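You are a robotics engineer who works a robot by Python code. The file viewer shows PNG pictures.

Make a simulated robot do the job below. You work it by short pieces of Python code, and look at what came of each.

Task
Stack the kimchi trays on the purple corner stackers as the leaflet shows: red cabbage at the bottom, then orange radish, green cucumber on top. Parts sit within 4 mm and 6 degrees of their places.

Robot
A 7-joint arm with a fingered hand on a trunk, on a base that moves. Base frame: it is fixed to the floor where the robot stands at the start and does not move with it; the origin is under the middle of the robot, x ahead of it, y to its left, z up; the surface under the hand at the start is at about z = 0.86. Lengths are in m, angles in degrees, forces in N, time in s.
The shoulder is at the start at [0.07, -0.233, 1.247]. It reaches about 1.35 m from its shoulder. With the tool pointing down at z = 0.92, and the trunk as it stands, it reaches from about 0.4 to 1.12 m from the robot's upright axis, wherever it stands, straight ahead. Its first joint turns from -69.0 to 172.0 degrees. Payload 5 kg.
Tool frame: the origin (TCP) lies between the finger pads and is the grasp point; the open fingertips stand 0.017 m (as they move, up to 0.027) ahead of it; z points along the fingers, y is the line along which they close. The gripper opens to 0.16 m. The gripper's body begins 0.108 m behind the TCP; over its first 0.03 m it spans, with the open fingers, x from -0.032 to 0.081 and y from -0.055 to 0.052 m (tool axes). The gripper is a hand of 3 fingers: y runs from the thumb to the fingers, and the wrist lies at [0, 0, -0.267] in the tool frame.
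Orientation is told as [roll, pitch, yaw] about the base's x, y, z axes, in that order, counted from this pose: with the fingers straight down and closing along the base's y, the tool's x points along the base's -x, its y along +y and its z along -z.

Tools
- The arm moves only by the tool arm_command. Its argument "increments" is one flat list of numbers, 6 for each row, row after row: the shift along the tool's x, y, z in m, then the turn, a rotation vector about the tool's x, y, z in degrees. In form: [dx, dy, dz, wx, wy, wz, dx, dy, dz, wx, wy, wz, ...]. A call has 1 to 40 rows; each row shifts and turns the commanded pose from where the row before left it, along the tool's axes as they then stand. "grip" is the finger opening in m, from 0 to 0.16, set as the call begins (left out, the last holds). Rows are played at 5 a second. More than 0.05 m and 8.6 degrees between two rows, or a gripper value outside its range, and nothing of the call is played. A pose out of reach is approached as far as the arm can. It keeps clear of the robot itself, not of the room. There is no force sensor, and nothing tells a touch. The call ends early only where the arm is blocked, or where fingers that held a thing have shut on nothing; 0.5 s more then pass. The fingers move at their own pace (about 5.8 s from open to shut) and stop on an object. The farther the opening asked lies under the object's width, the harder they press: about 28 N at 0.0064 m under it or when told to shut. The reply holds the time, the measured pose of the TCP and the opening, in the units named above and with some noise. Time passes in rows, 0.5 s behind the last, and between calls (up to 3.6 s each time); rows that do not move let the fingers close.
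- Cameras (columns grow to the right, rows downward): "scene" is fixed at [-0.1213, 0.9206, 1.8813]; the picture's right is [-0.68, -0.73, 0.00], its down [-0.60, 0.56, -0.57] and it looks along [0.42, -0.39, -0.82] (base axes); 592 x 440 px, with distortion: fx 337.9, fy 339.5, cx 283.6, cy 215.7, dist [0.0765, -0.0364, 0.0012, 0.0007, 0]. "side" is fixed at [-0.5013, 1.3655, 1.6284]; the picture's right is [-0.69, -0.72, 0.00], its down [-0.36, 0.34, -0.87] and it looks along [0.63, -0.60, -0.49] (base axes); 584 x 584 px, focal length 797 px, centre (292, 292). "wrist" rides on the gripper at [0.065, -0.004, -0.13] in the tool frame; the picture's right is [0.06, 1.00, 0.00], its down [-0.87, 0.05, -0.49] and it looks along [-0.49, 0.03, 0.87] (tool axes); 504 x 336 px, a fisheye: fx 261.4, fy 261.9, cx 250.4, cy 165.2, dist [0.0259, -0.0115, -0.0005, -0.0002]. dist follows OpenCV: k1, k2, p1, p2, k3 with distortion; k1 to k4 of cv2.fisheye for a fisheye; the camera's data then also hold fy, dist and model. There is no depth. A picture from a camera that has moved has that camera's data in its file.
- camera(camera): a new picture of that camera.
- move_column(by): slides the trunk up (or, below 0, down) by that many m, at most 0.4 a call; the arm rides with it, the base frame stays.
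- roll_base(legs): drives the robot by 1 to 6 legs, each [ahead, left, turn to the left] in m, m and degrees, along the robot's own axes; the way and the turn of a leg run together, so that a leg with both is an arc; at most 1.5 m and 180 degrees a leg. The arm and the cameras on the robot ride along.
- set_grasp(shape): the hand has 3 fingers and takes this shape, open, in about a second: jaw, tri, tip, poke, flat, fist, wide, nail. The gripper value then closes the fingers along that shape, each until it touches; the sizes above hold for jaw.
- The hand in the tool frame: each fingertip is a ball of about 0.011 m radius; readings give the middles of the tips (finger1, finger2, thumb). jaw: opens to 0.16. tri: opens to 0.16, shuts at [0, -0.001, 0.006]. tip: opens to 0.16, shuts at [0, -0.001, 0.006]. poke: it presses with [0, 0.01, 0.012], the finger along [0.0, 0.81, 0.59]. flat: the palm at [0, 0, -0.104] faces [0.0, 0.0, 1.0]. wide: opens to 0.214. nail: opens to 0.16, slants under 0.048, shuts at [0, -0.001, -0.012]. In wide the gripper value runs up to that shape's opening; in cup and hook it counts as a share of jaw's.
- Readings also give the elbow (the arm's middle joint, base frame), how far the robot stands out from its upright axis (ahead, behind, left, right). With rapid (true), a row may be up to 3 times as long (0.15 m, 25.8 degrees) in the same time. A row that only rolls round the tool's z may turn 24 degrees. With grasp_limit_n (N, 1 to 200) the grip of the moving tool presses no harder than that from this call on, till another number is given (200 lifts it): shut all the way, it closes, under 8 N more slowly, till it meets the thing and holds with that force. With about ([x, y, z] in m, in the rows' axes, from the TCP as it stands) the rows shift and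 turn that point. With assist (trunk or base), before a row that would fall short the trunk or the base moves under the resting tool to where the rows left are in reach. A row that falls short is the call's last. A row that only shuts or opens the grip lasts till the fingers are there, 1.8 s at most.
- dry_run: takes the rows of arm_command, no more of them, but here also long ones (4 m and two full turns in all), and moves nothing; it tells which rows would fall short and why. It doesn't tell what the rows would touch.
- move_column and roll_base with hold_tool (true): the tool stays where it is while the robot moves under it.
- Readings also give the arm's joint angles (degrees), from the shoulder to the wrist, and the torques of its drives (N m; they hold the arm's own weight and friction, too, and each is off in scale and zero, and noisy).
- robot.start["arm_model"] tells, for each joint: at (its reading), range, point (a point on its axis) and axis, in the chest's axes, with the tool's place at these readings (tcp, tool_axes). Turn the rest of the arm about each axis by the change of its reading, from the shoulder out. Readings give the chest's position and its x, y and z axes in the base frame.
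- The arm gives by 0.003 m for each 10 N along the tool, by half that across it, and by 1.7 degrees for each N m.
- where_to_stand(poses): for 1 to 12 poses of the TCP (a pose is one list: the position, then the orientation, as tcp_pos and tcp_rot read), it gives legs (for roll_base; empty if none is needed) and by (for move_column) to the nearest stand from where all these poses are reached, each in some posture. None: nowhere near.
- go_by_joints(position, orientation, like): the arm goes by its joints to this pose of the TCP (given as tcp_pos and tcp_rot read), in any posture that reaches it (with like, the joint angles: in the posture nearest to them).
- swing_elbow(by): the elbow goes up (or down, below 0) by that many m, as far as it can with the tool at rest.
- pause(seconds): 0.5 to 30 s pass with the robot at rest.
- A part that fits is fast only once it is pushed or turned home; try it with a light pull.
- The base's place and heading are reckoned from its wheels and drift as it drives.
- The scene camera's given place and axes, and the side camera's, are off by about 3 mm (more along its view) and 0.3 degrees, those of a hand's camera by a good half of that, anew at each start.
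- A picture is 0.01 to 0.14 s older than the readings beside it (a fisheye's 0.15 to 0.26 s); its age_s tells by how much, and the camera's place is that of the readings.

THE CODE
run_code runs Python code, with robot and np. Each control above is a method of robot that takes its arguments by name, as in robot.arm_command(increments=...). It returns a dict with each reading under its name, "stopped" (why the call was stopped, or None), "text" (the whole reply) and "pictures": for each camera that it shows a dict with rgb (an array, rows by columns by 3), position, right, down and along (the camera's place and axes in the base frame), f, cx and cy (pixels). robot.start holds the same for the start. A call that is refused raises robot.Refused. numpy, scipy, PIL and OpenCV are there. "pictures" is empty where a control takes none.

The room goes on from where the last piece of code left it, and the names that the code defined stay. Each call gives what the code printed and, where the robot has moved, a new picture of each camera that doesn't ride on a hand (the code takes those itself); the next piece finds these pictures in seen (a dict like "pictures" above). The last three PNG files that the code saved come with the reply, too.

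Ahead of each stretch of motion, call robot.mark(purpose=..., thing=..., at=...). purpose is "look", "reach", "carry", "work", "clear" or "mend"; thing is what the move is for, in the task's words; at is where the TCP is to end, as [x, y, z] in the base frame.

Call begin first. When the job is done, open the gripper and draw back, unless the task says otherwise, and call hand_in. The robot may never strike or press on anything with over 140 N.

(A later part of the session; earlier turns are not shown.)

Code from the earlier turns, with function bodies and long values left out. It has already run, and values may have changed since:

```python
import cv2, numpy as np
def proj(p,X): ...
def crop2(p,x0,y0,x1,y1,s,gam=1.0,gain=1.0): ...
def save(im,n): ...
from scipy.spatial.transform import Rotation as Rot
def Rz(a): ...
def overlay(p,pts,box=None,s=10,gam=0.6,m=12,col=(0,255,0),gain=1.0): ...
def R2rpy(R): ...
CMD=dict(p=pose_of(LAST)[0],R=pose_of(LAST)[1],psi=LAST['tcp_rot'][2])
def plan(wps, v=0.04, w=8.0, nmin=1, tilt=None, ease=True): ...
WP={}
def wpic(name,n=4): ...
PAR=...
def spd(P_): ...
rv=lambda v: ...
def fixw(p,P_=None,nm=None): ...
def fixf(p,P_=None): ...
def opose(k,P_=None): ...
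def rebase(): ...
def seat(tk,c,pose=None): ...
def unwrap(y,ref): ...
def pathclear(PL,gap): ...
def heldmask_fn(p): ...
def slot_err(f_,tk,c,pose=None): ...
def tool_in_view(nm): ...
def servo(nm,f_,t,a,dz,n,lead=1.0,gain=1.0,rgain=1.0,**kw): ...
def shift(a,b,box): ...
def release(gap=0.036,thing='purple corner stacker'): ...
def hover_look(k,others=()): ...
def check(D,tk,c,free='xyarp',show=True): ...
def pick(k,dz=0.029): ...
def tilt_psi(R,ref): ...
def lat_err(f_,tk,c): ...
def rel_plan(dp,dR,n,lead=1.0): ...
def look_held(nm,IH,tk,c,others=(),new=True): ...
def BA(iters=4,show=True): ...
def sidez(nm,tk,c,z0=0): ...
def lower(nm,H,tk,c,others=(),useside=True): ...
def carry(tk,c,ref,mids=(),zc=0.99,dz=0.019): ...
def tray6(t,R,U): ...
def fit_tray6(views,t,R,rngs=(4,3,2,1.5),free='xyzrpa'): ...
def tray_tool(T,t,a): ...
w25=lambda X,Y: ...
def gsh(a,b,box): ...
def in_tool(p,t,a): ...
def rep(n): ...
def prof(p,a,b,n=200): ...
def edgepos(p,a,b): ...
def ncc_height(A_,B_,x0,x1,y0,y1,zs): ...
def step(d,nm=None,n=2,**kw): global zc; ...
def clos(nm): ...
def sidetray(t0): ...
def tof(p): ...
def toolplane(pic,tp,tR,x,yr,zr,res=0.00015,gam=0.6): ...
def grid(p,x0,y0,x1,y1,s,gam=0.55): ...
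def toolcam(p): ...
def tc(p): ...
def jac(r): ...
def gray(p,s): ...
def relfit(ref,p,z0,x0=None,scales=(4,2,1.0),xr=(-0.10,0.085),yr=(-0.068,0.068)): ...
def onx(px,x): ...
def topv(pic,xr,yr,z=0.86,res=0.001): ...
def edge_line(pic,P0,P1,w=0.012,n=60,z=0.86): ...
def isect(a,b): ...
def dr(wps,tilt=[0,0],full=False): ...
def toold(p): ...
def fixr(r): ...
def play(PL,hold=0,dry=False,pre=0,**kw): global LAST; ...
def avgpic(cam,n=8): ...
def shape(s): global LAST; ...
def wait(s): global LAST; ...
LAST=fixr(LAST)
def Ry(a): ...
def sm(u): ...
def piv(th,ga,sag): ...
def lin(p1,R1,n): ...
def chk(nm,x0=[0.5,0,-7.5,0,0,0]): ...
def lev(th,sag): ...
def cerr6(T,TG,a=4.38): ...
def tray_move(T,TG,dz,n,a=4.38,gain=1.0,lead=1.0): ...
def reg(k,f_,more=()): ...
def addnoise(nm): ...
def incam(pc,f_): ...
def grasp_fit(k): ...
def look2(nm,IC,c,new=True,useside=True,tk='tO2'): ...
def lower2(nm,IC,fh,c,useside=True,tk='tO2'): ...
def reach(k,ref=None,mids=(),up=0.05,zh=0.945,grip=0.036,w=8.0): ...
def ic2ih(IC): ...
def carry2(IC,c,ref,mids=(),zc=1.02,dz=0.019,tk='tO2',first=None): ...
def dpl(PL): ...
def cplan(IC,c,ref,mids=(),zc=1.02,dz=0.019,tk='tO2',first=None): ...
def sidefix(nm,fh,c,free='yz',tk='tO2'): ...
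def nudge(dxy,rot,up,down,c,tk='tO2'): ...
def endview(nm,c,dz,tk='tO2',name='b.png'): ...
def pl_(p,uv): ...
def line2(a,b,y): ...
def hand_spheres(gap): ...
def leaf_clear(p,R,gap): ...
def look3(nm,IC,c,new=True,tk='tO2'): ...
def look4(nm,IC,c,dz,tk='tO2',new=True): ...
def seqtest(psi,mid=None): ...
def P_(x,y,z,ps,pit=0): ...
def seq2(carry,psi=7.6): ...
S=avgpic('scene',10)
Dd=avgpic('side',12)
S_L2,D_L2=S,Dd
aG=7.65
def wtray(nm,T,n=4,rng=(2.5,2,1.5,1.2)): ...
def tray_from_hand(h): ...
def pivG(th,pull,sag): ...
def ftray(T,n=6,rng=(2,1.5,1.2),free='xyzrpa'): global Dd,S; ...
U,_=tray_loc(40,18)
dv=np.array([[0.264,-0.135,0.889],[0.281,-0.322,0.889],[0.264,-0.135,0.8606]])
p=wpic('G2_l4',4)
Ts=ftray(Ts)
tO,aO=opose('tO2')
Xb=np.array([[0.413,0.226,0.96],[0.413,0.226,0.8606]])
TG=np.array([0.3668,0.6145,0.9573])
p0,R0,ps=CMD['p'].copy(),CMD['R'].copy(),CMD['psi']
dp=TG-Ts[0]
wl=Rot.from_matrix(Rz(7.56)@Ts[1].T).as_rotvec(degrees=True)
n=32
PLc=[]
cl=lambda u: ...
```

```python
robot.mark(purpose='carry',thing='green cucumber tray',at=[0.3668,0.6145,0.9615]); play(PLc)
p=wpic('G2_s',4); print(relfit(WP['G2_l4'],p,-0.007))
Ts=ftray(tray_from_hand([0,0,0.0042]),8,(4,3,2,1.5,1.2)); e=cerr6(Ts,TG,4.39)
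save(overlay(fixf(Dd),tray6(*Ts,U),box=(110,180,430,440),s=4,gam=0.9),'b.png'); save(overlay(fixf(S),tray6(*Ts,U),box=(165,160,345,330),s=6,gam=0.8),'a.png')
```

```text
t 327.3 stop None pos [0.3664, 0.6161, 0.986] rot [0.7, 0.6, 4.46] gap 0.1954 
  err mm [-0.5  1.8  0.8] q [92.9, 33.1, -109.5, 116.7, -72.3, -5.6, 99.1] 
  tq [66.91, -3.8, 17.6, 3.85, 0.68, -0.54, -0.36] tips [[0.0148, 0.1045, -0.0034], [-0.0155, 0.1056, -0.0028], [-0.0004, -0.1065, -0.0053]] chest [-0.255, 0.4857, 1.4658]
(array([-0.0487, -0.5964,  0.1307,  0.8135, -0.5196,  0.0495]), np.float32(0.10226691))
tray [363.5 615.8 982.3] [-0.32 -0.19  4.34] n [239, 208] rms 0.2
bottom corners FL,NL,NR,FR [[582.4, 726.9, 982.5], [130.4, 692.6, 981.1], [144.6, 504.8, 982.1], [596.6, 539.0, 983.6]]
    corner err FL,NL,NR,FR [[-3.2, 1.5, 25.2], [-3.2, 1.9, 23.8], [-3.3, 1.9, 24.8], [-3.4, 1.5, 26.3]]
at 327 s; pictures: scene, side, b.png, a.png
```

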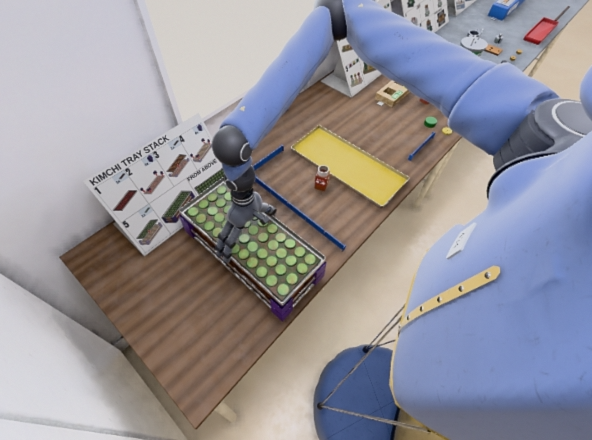

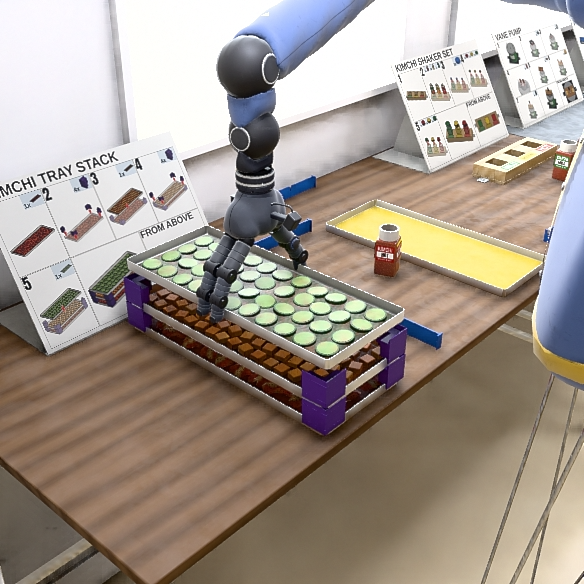

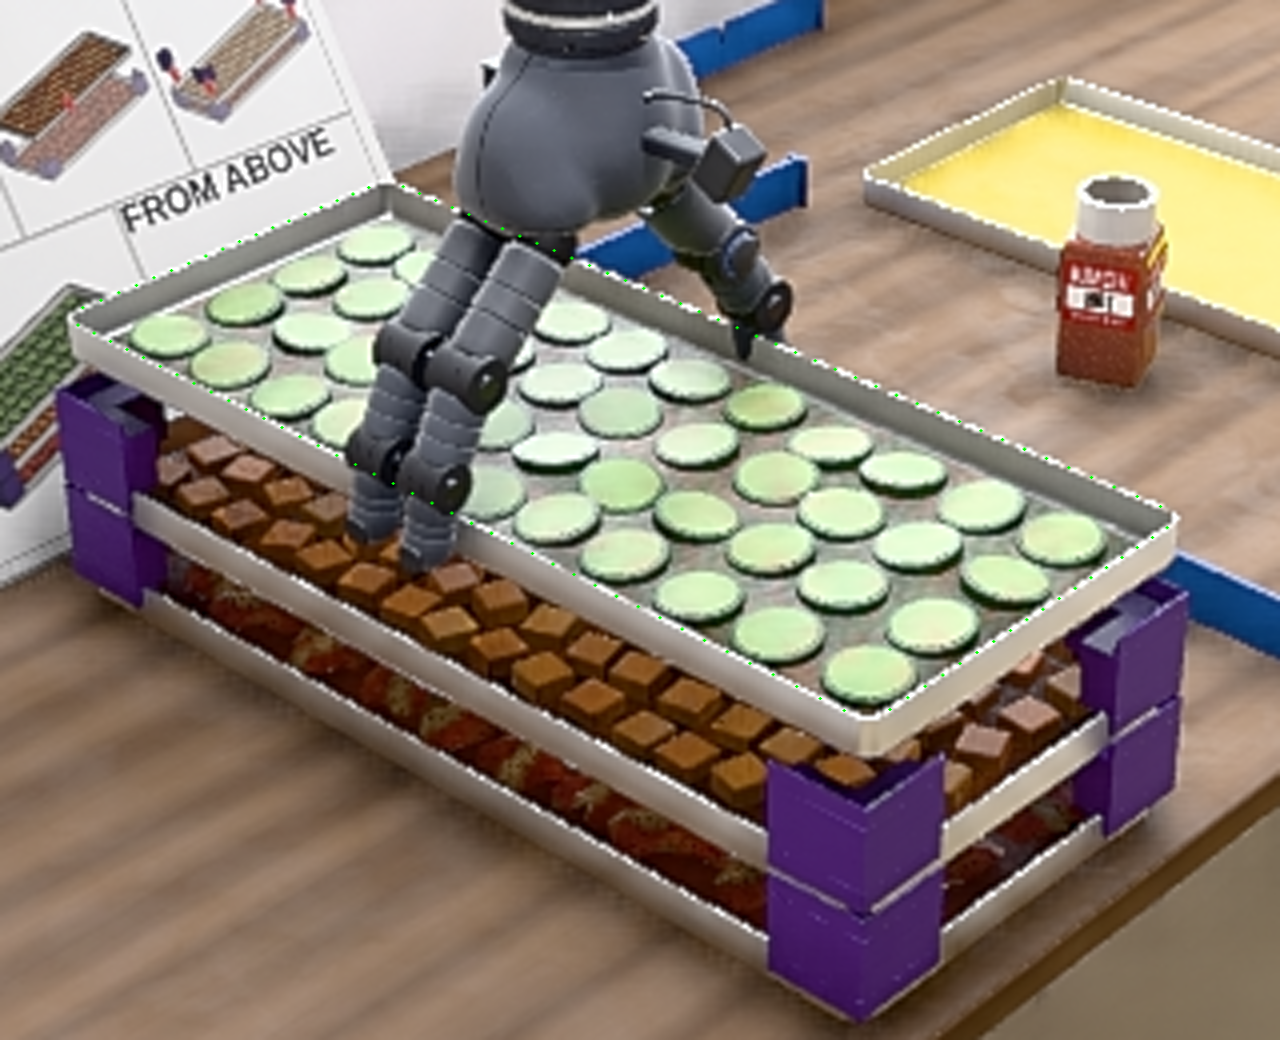

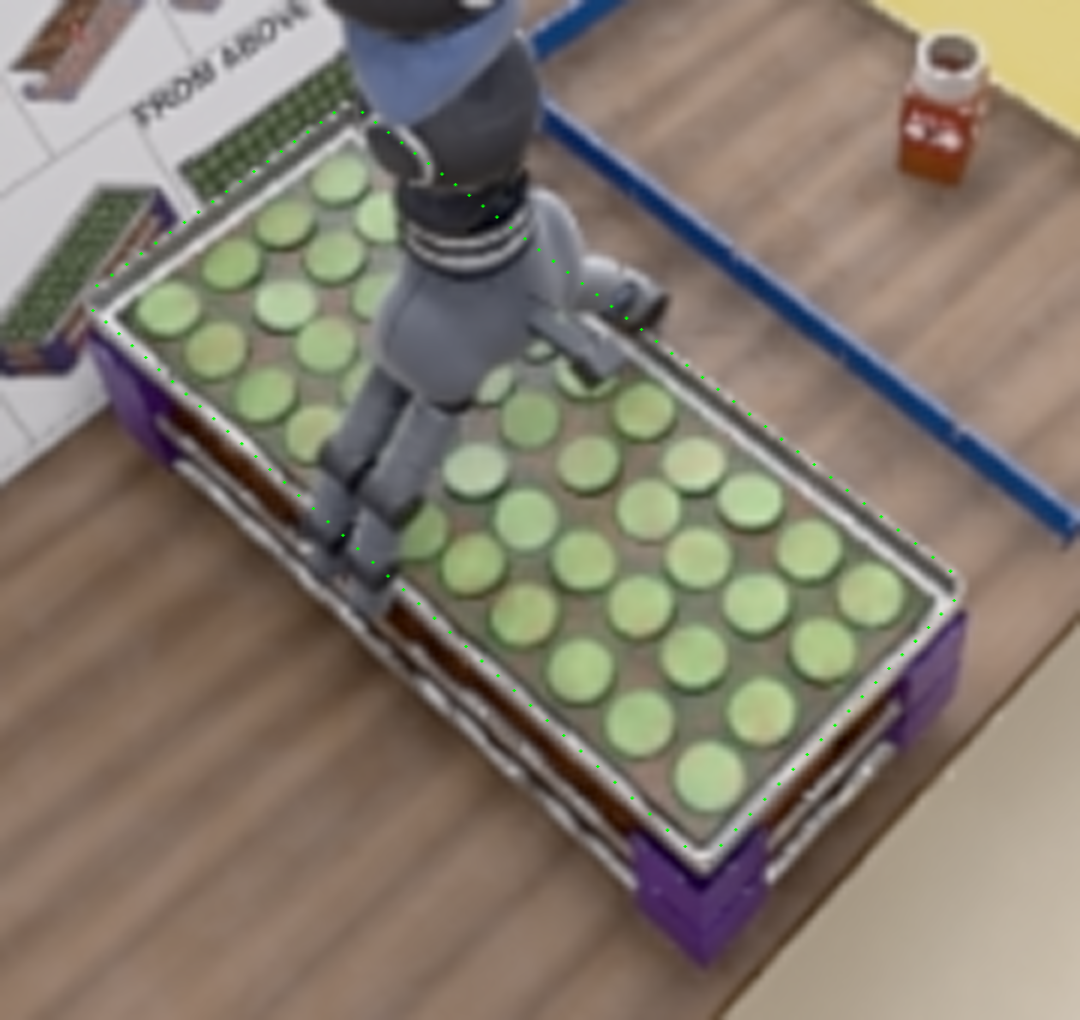

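```python
aT=4.39; hd=PAR['td']*0.5e-3; CB=np.array([[1,1,0],[-1,1,0],[-1,-1,0],[1,-1,0]])*hd
def berr(T):
    e=((CB@T[1].T+T[0])-(CB@Rz(aT).T+TG))@Rz(aT); print('bottom err FL,NL,NR,FR',np.round(e*1e3,1).tolist()); return e
def tpose(x,y,zNR,roll,pitch,yaw=0):
    R=Rz(aT+yaw)@Ry(pitch)@rv([roll,0,0]); nr=TG+Rz(aT)@(CB[2]+np.array([x,y,zNR])*1e-3); return (nr-R@CB[2],R)
def tplan(T,segs):
    # segs: (target tray pose, rows, share of the rows in which the sideways part is done)
    rebase(); p,R,ps=CMD['p'].copy(),CMD['R'].copy(),CMD['psi']; PL=[]
    for T1,n,lead in segs:
        w=Rot.from_matrix(T1[1]@T[1].T).as_rotvec(degrees=True); d=T1[0]-T[0]+(T1[1]-T[1])@[0,0,0.004]
        for i in range(1,n+1):
            s=cl(i/n); u=cl(i/n/lead); R2=rv(w*[s,s,u])@R; PL.append((p+d*[u,u,s],R2,unwrap(R2rpy(R2)[2],ps)))
        p,R,T=PL[-1][0],PL[-1][1],T1
    return PL
def corners(name='a.png',T=None):
    ims=[]
    for c_ in CB:
        cu=proj(fixf(Dd),TG+Rz(aT)@(c_*[0.94,0.86,1]))[0].astype(int); ims.append(crop2(Dd,cu[0]-30,cu[1]-28,cu[0]+30,cu[1]+32,10,0.8))
    save(np.vstack([np.hstack([ims[0],ims[3]]),np.hstack([ims[1],ims[2]])]),name)
TG=np.array([0.3669,0.6145,0.9573]); berr(Ts)
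T1=tpose(3,2.0,4.5,2.0,-1.0); berr(T1)
play(tplan(Ts,[(T1,6,0.6)]))
Ts=ftray(T1,8,(3,2,1.5,1.2)); berr(Ts); corners()
```

```text
bottom err FL,NL,NR,FR [[-3.2, 1.4, 25.2], [-3.2, 1.8, 23.8], [-3.4, 1.8, 24.8], [-3.4, 1.4, 26.3]]
bottom err FL,NL,NR,FR [[2.8, 1.9, 19.0], [2.9, 1.9, 11.1], [3.0, 2.0, 4.5], [2.9, 2.0, 12.4]]
t 328.8 stop None pos [0.3719, 0.6154, 0.9716] rot [3.0, -0.2, 4.56] gap 0.1955 
  err mm [-0.6 -1.4 -1.1] q [91.5, 34.7, -109.5, 116.5, -69.9, -8.0, 97.0] 
  tq [68.01, -3.6, 18.3, 4.58, 0.95, -0.64, -0.27] tips [[0.0148, 0.1045, -0.0034], [-0.0155, 0.1056, -0.0028], [-0.0004, -0.1065, -0.0053]] chest [-0.2549, 0.4854, 1.4658]
tray [370.6 615.9 968.4] [ 2.09 -0.81  4.42] n [241, 210] rms 0.2
bottom corners FL,NL,NR,FR [[589.2, 727.2, 975.0], [137.3, 692.3, 968.6], [151.9, 504.6, 961.7], [603.8, 539.5, 968.1]]
bottom err FL,NL,NR,FR [[3.7, 1.2, 17.7], [3.7, 1.0, 11.3], [3.9, 1.1, 4.4], [3.9, 1.3, 10.8]]
at 329 s; pictures: scene, side, a.png
```

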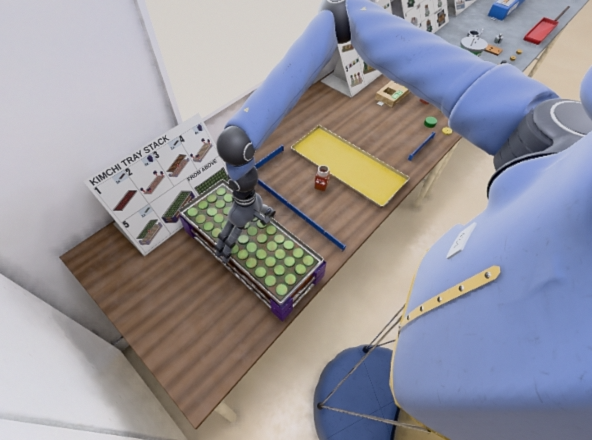

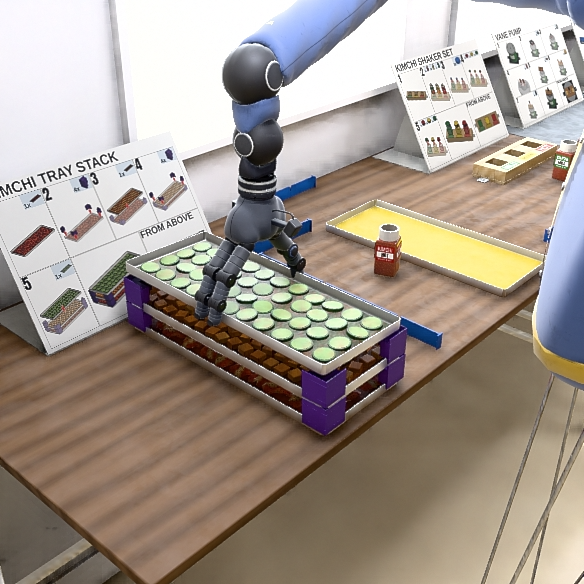

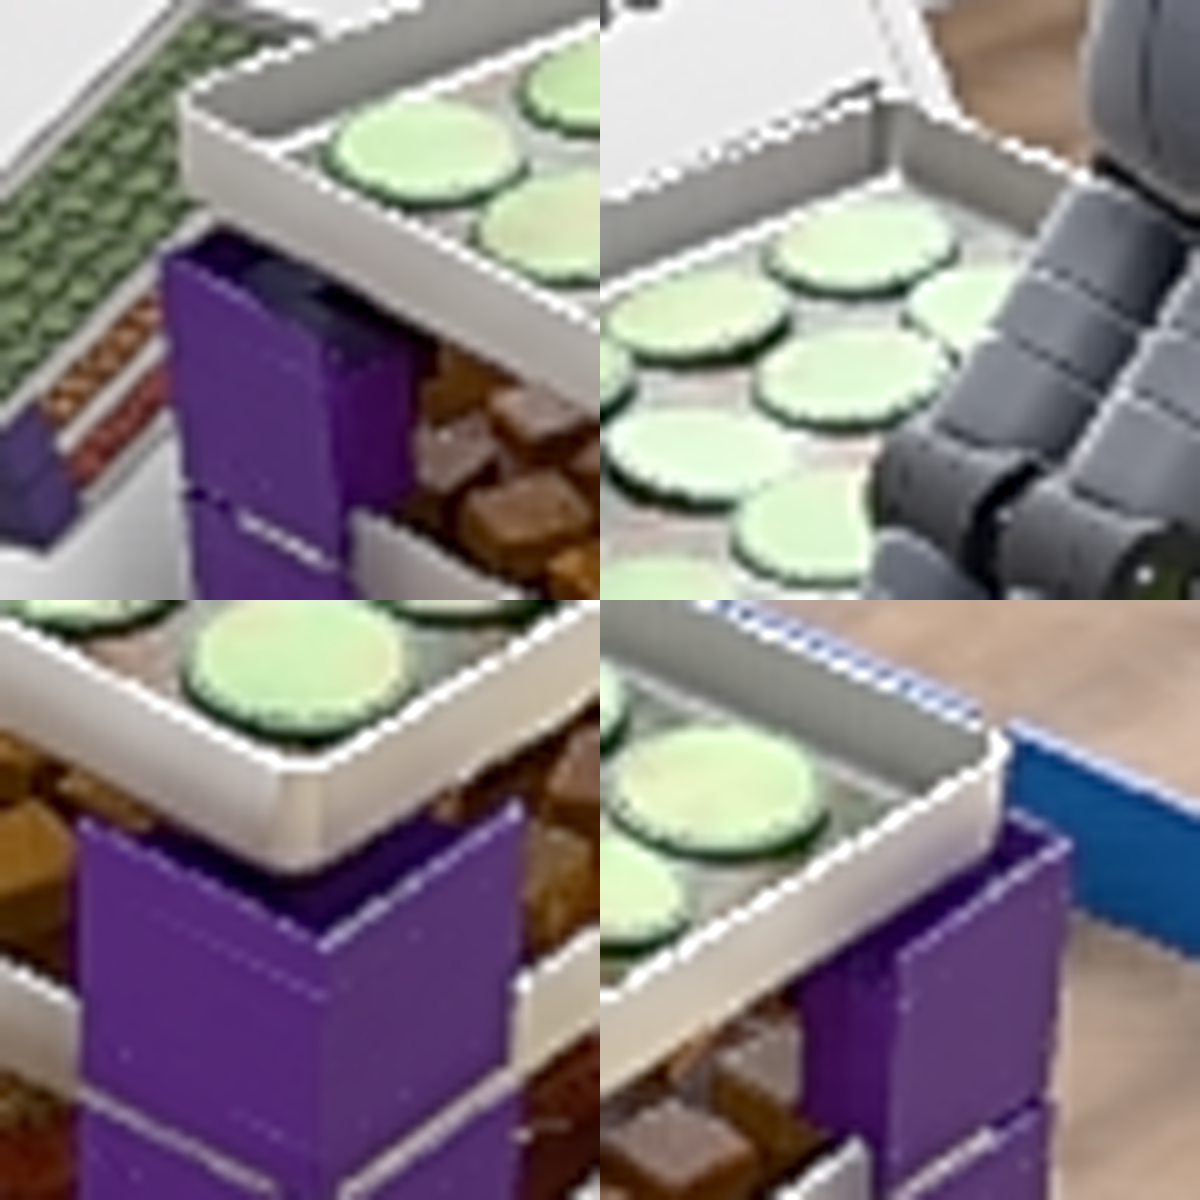

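```python
T2=tpose(0.9,-0.3,4.0,0.0,-0.95)
play(tplan(Ts,[(T2,5,0.45)]))
Ts=ftray(T2,8,(3,2,1.5,1.2)); berr(Ts); corners()
```

```text
t 330.2 stop None pos [0.371, 0.6148, 0.9697] rot [1.0, -0.5, 4.46] gap 0.1955 
  err mm [1.9 0.9 1.4] q [91.6, 33.3, -109.9, 116.2, -71.5, -8.1, 98.3] 
  tq [67.67, -3.86, 17.92, 4.32, 0.65, -0.49, -0.39] tips [[0.0148, 0.1045, -0.0034], [-0.0155, 0.1056, -0.0028], [-0.0004, -0.1065, -0.0053]] chest [-0.255, 0.4857, 1.4658]
tray [368.8 614.2 965. ] [ 0.08 -0.97  4.3 ] n [238, 216] rms 0.19
bottom corners FL,NL,NR,FR [[587.7, 725.1, 969.0], [135.7, 691.1, 961.3], [149.9, 503.2, 961.0], [601.8, 537.2, 968.7]]
bottom err FL,NL,NR,FR [[2.0, -0.9, 11.7], [2.0, -0.1, 4.0], [1.7, -0.1, 3.7], [1.6, -0.9, 11.4]]
at 330 s; pictures: scene, side, a.png
```

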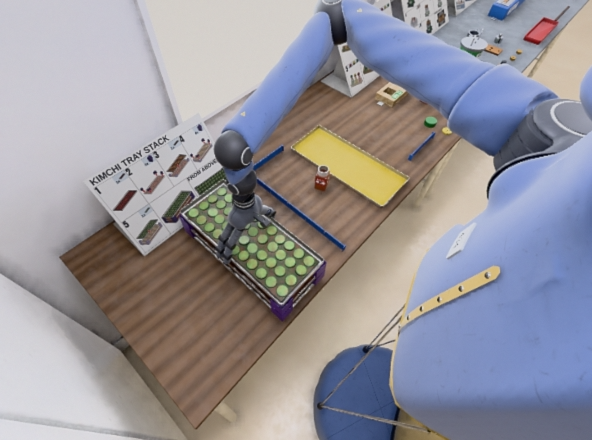

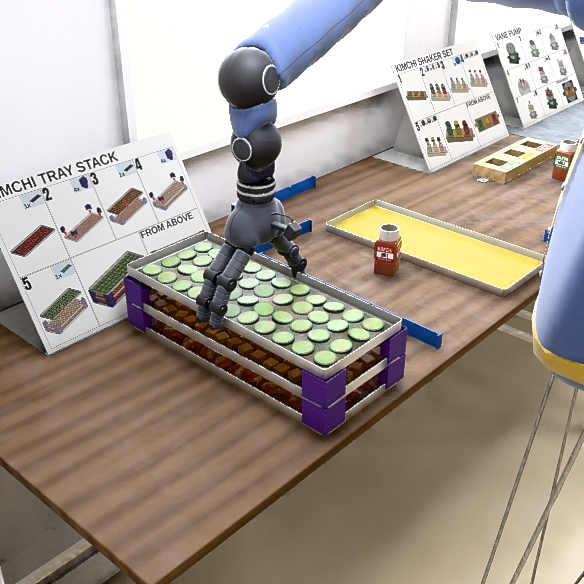

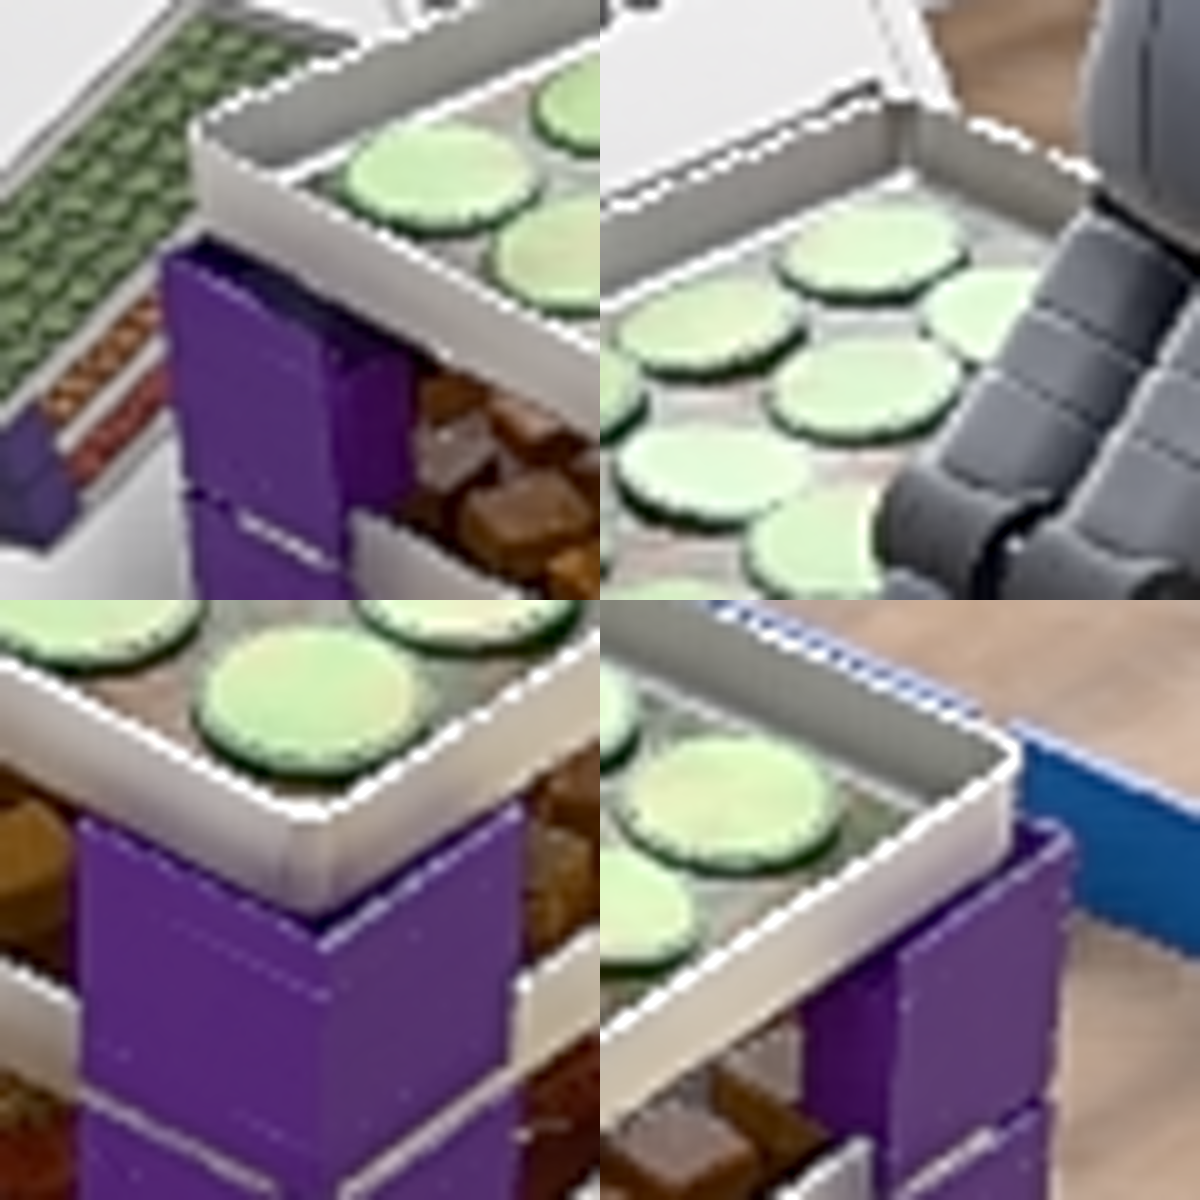

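```python
T3=tpose(-0.5,0.1,3.2,0.0,-0.88); T4=tpose(-0.4,0.1,-3.5,0.0,0.0)
play(tplan(Ts,[(T3,2,1.0),(T4,5,1.0)]))
Ts=ftray((TG,Rz(aT)),8,(3,2,1.5,1.2)); berr(Ts); corners()
```

```text
t 331.8 stop None pos [0.3702, 0.6159, 0.96] rot [0.8, 0.0, 4.46] gap 0.1949 
  err mm [1.4 0.7 1.5] q [90.8, 33.1, -110.0, 115.4, -71.2, -8.0, 97.8] 
  tq [63.42, -3.77, 16.12, 4.4, 0.49, -0.5, -0.25] tips [[0.0148, 0.1045, -0.0034], [-0.0155, 0.1056, -0.0028], [-0.0004, -0.1065, -0.0053]] chest [-0.2565, 0.4869, 1.4671]
tray [367.  614.8 956.8] [-0.08  0.01  4.28] n [236, 210] rms 0.19
bottom corners FL,NL,NR,FR [[586.0, 725.7, 956.6], [134.0, 691.8, 956.7], [148.1, 503.9, 956.9], [600.1, 537.8, 956.9]]
bottom err FL,NL,NR,FR [[0.3, -0.1, -0.7], [0.3, 0.7, -0.6], [-0.0, 0.7, -0.4], [-0.0, -0.1, -0.4]]
at 332 s; pictures: scene, side, a.png
```

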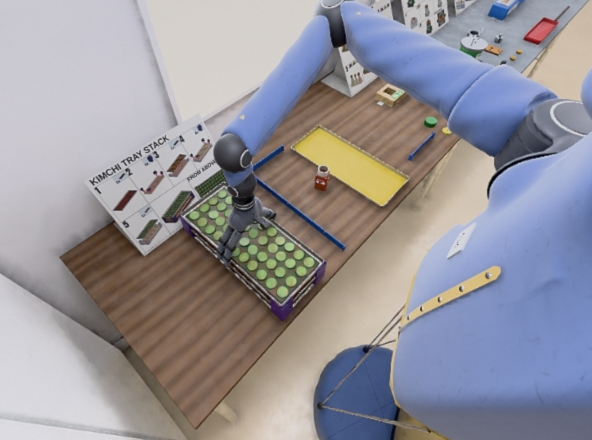

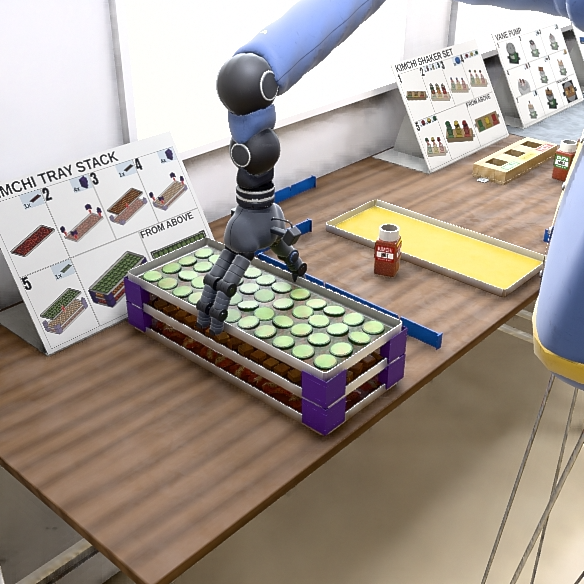

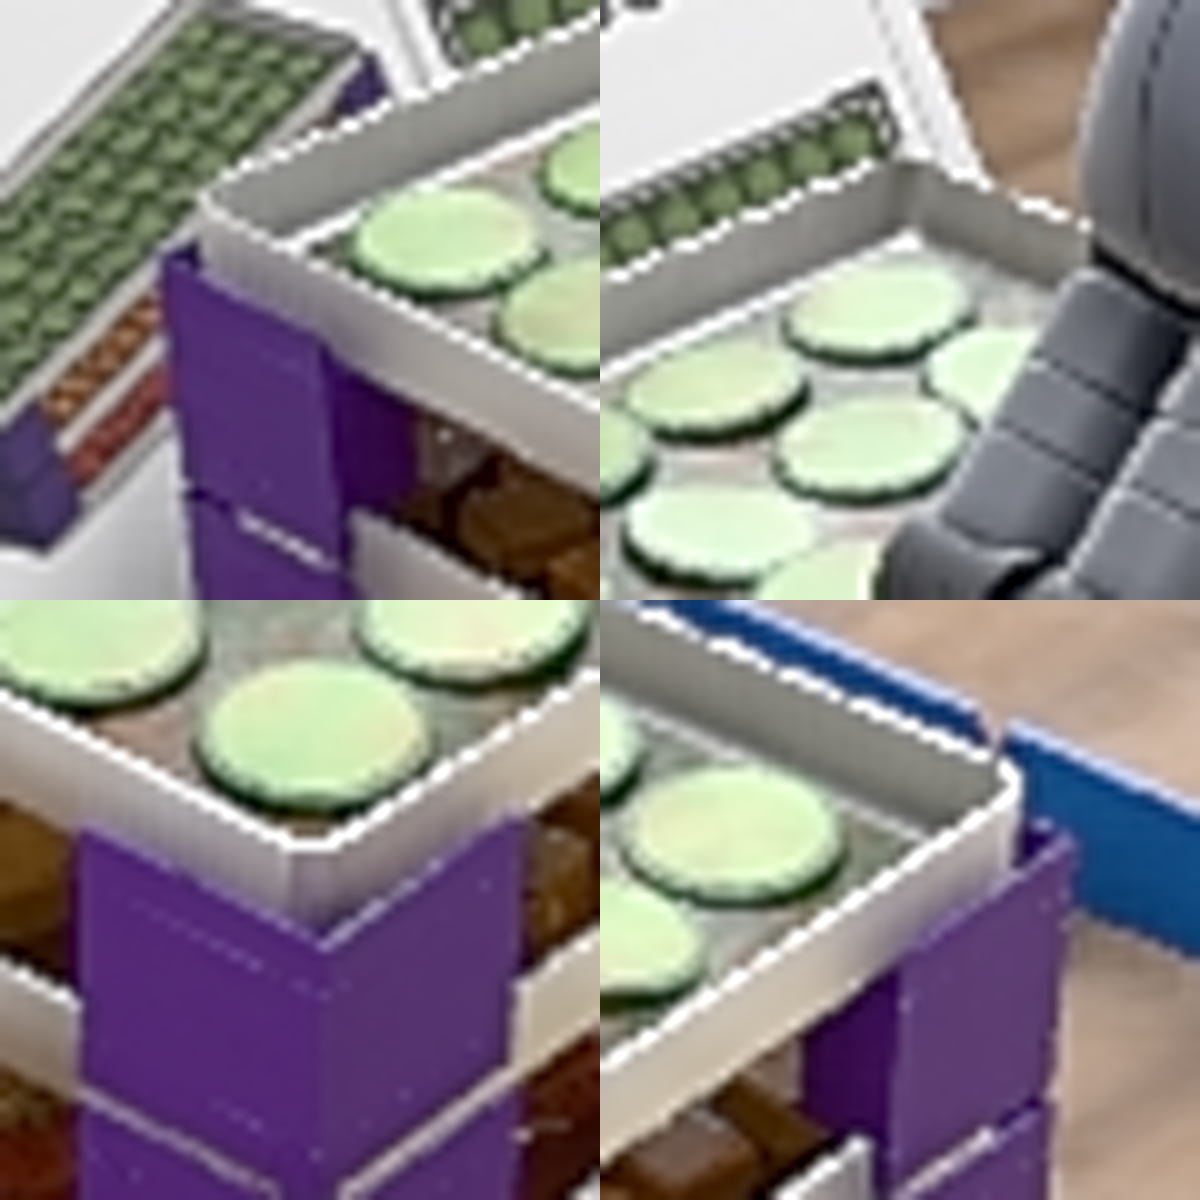

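```python
robot.mark(purpose='clear',thing='green cucumber tray',at=[0.37,0.38,1.12])
play([],hold=1,grip=0.214)
assert LAST['finger_gap']>0.208
rebase(); c=CMD['p']; ps=CMD['psi']
PL=plan([[c[0],c[1],1.02,ps],[c[0],c[1],1.09,ps],[0.37,0.38,1.12,ps]],tilt=[0,0]); assert pathclear(PL,0.16)>0.05
play(PL)
p=wpic('END',8); save(crop2(p,0,0,504,336,2.5,0.7),'c.png')
Ts=ftray(Ts,10); berr(Ts)
save(crop2(Dd,110,200,430,450,4,0.8),'b.png'); save(crop2(S,0,0,592,440,2,0.8),'a.png')
```

```text
t 333.8 stop None pos [0.3678, 0.6156, 0.9582] rot [0.8, 0.0, 4.46] gap 0.212 
  err mm [-1.   0.4 -0.3] q [90.5, 33.1, -110.1, 115.3, -71.1, -8.3, 97.6] 
  tq [59.03, -4.22, 14.13, 4.33, 0.63, -0.6, -0.28] tips [[0.0153, 0.1179, -0.012], [-0.0152, 0.1176, -0.0108], [0.0004, -0.1183, -0.0151]] chest [-0.257, 0.4861, 1.4648]
rows 12 leaflet 0.2479 wall 0.4023
t 336.6 stop None pos [0.3713, 0.3795, 1.1202] rot [0.2, 0.3, 4.66] gap 0.212 
  err mm [ 1.3 -0.5  0.2] q [113.7, 59.6, -117.7, 132.5, -77.0, 4.0, 87.2] 
  tq [41.65, -14.43, 13.1, 2.0, 0.52, -0.56, -0.31] tips [[0.0153, 0.1179, -0.012], [-0.0152, 0.1176, -0.0108], [0.0004, -0.1183, -0.0151]] chest [-0.2582, 0.4827, 1.4669]
tray [367.4 614.5 956.5] [-0.07  0.    4.31] n [260, 255] rms 0.16
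bottom corners FL,NL,NR,FR [[586.3, 725.5, 956.4], [134.3, 691.4, 956.4], [148.5, 503.6, 956.7], [600.5, 537.6, 956.6]]
bottom err FL,NL,NR,FR [[0.6, -0.3, -0.9], [0.6, 0.3, -0.9], [0.4, 0.3, -0.6], [0.4, -0.3, -0.7]]
at 337 s; pictures: scene, side, c.png, b.png, a.png
```

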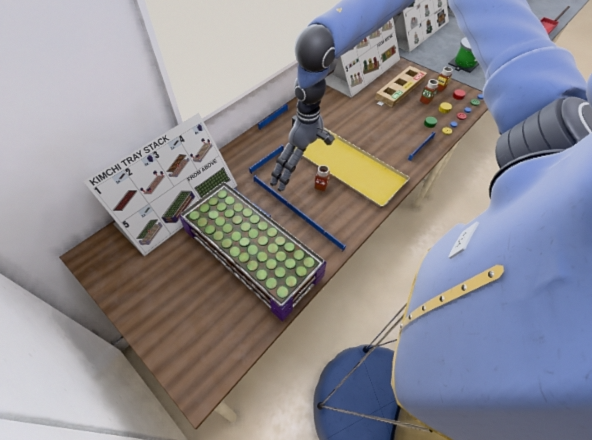

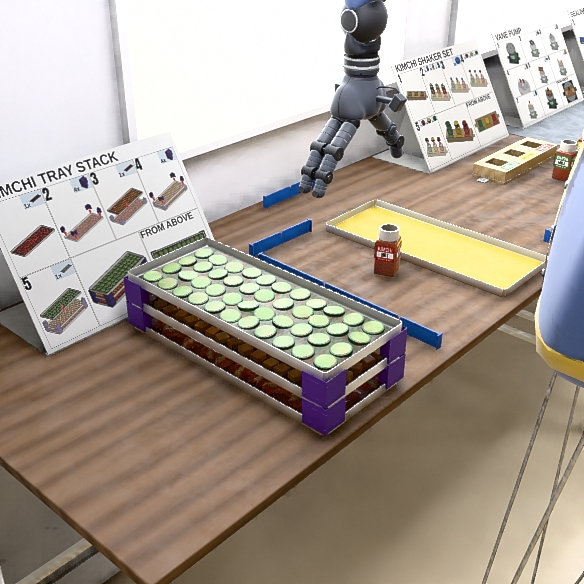

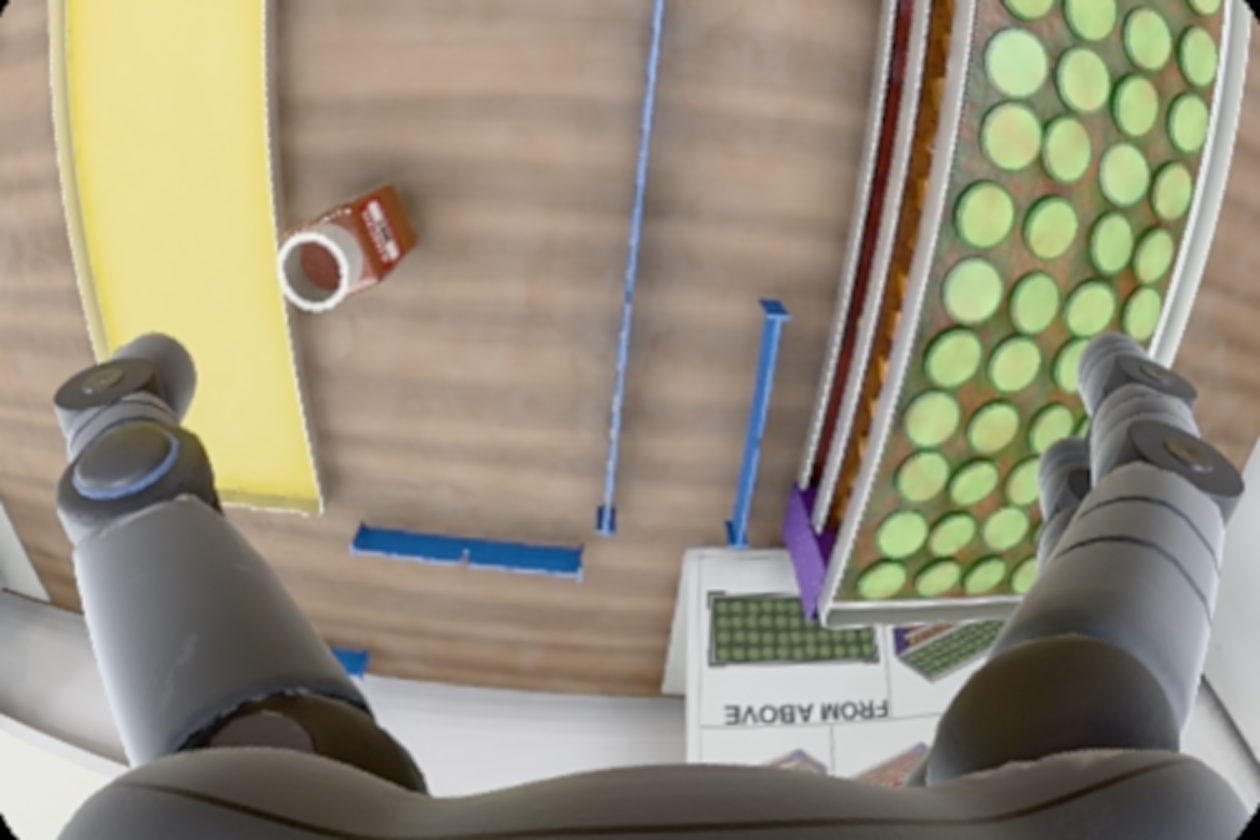

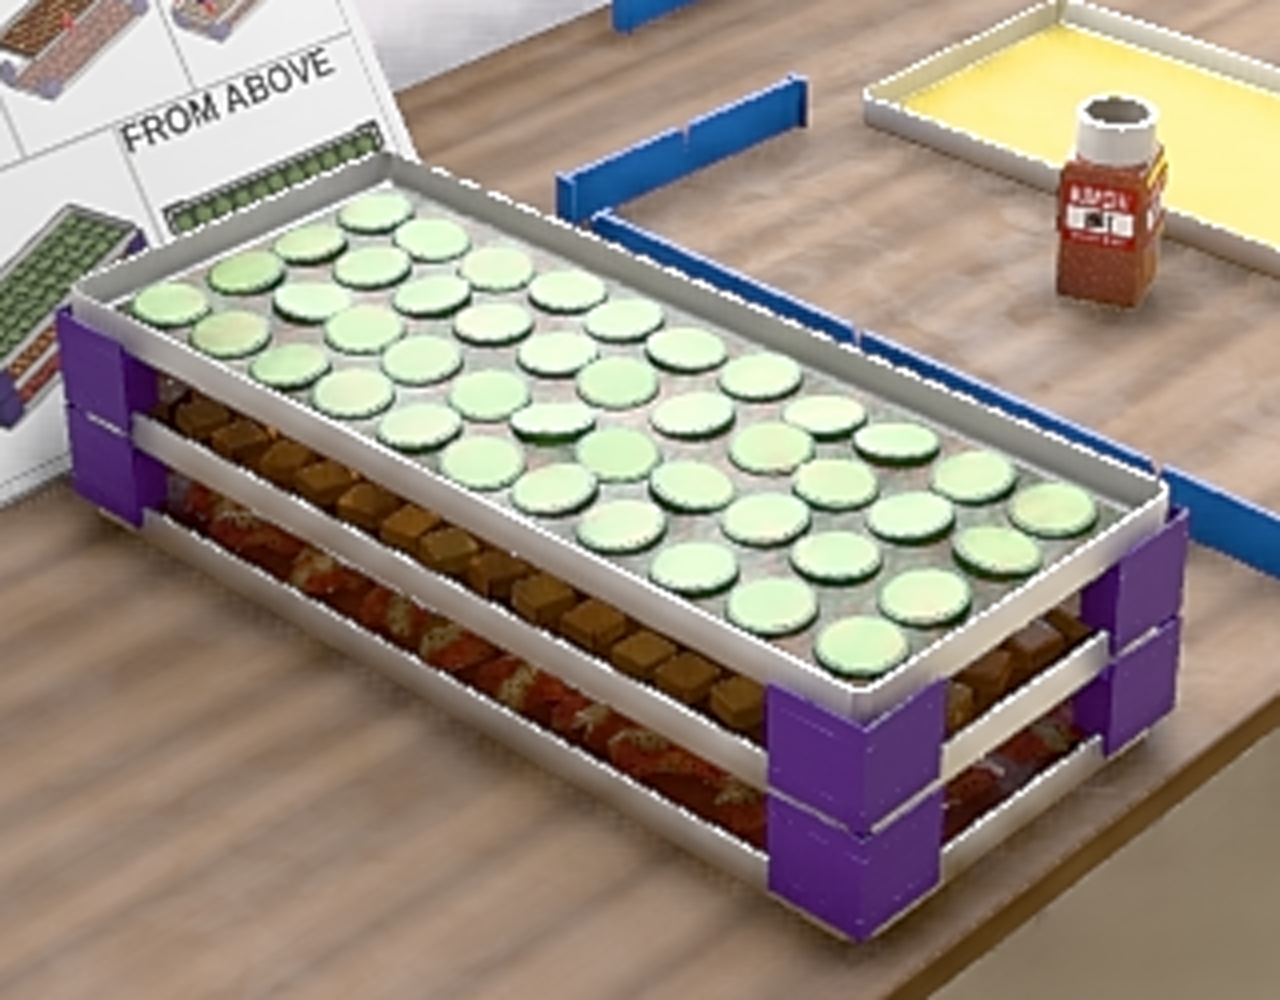

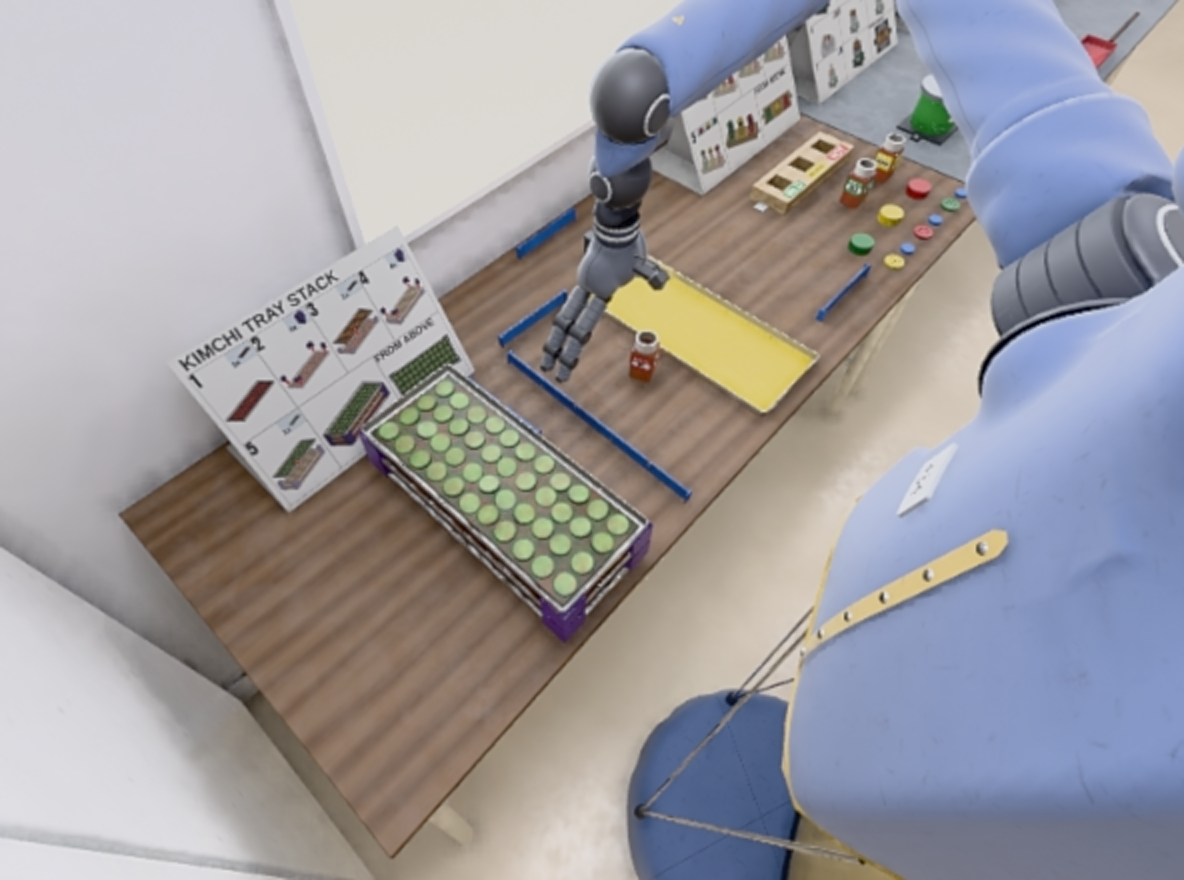

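```python
tR,aR=opose('tR'); print('red',tR,aR,'orange',opose('tO2'),'green',Ts[0])
pe=WP['END']; pce=fixw(pe)
Te=fit_tray6([(pe,pce)],*Ts,(3,2,1.5),free='xya')
X=[]
for lev in (0,1):
    for c_ in ('FL','NL','NR','FR'):
        t,a=seat('tR',c_); t=t+[0,0,0.048*lev]; R=Rz(a-225); L=0.0458; H=0.045
        P=np.array([[0,0,z] for z in np.linspace(0,H,7)]+[[L,0,z] for z in np.linspace(0,H,7)]+[[0,L,z] for z in np.linspace(0,H,7)])
        X.append(P@R.T+t)
save(overlay(fixf(Dd),np.vstack([X[i] for i in (0,1,2,4,5,6)]),box=(115,230,420,445),s=5,gam=0.7),'b.png')
save(overlay(pce,(np.vstack([X[3],X[7]])-Ts[0])@Ts[1]@Te[1].T+Te[0],box=(290,175,370,265),s=10,gam=0.6),'c.png')
s0=robot.start['pictures']['scene']['rgb']
save(np.hstack([crop2(s0,50,20,510,430,2,0.8),crop2(S,50,20,510,430,2,0.8)]),'a.png')
```

```text
red [0.3657 0.6142 0.8606] 4.3787304431936915 orange (array([0.3666, 0.6144, 0.909 ]), np.float64(4.393644219666001)) green [0.3674 0.6145 0.9565]
tray [366.  610.  956.5] [-0.07  0.    4.24] n [141] rms 0.19
at 337 s; pictures: b.png, c.png, a.png
```

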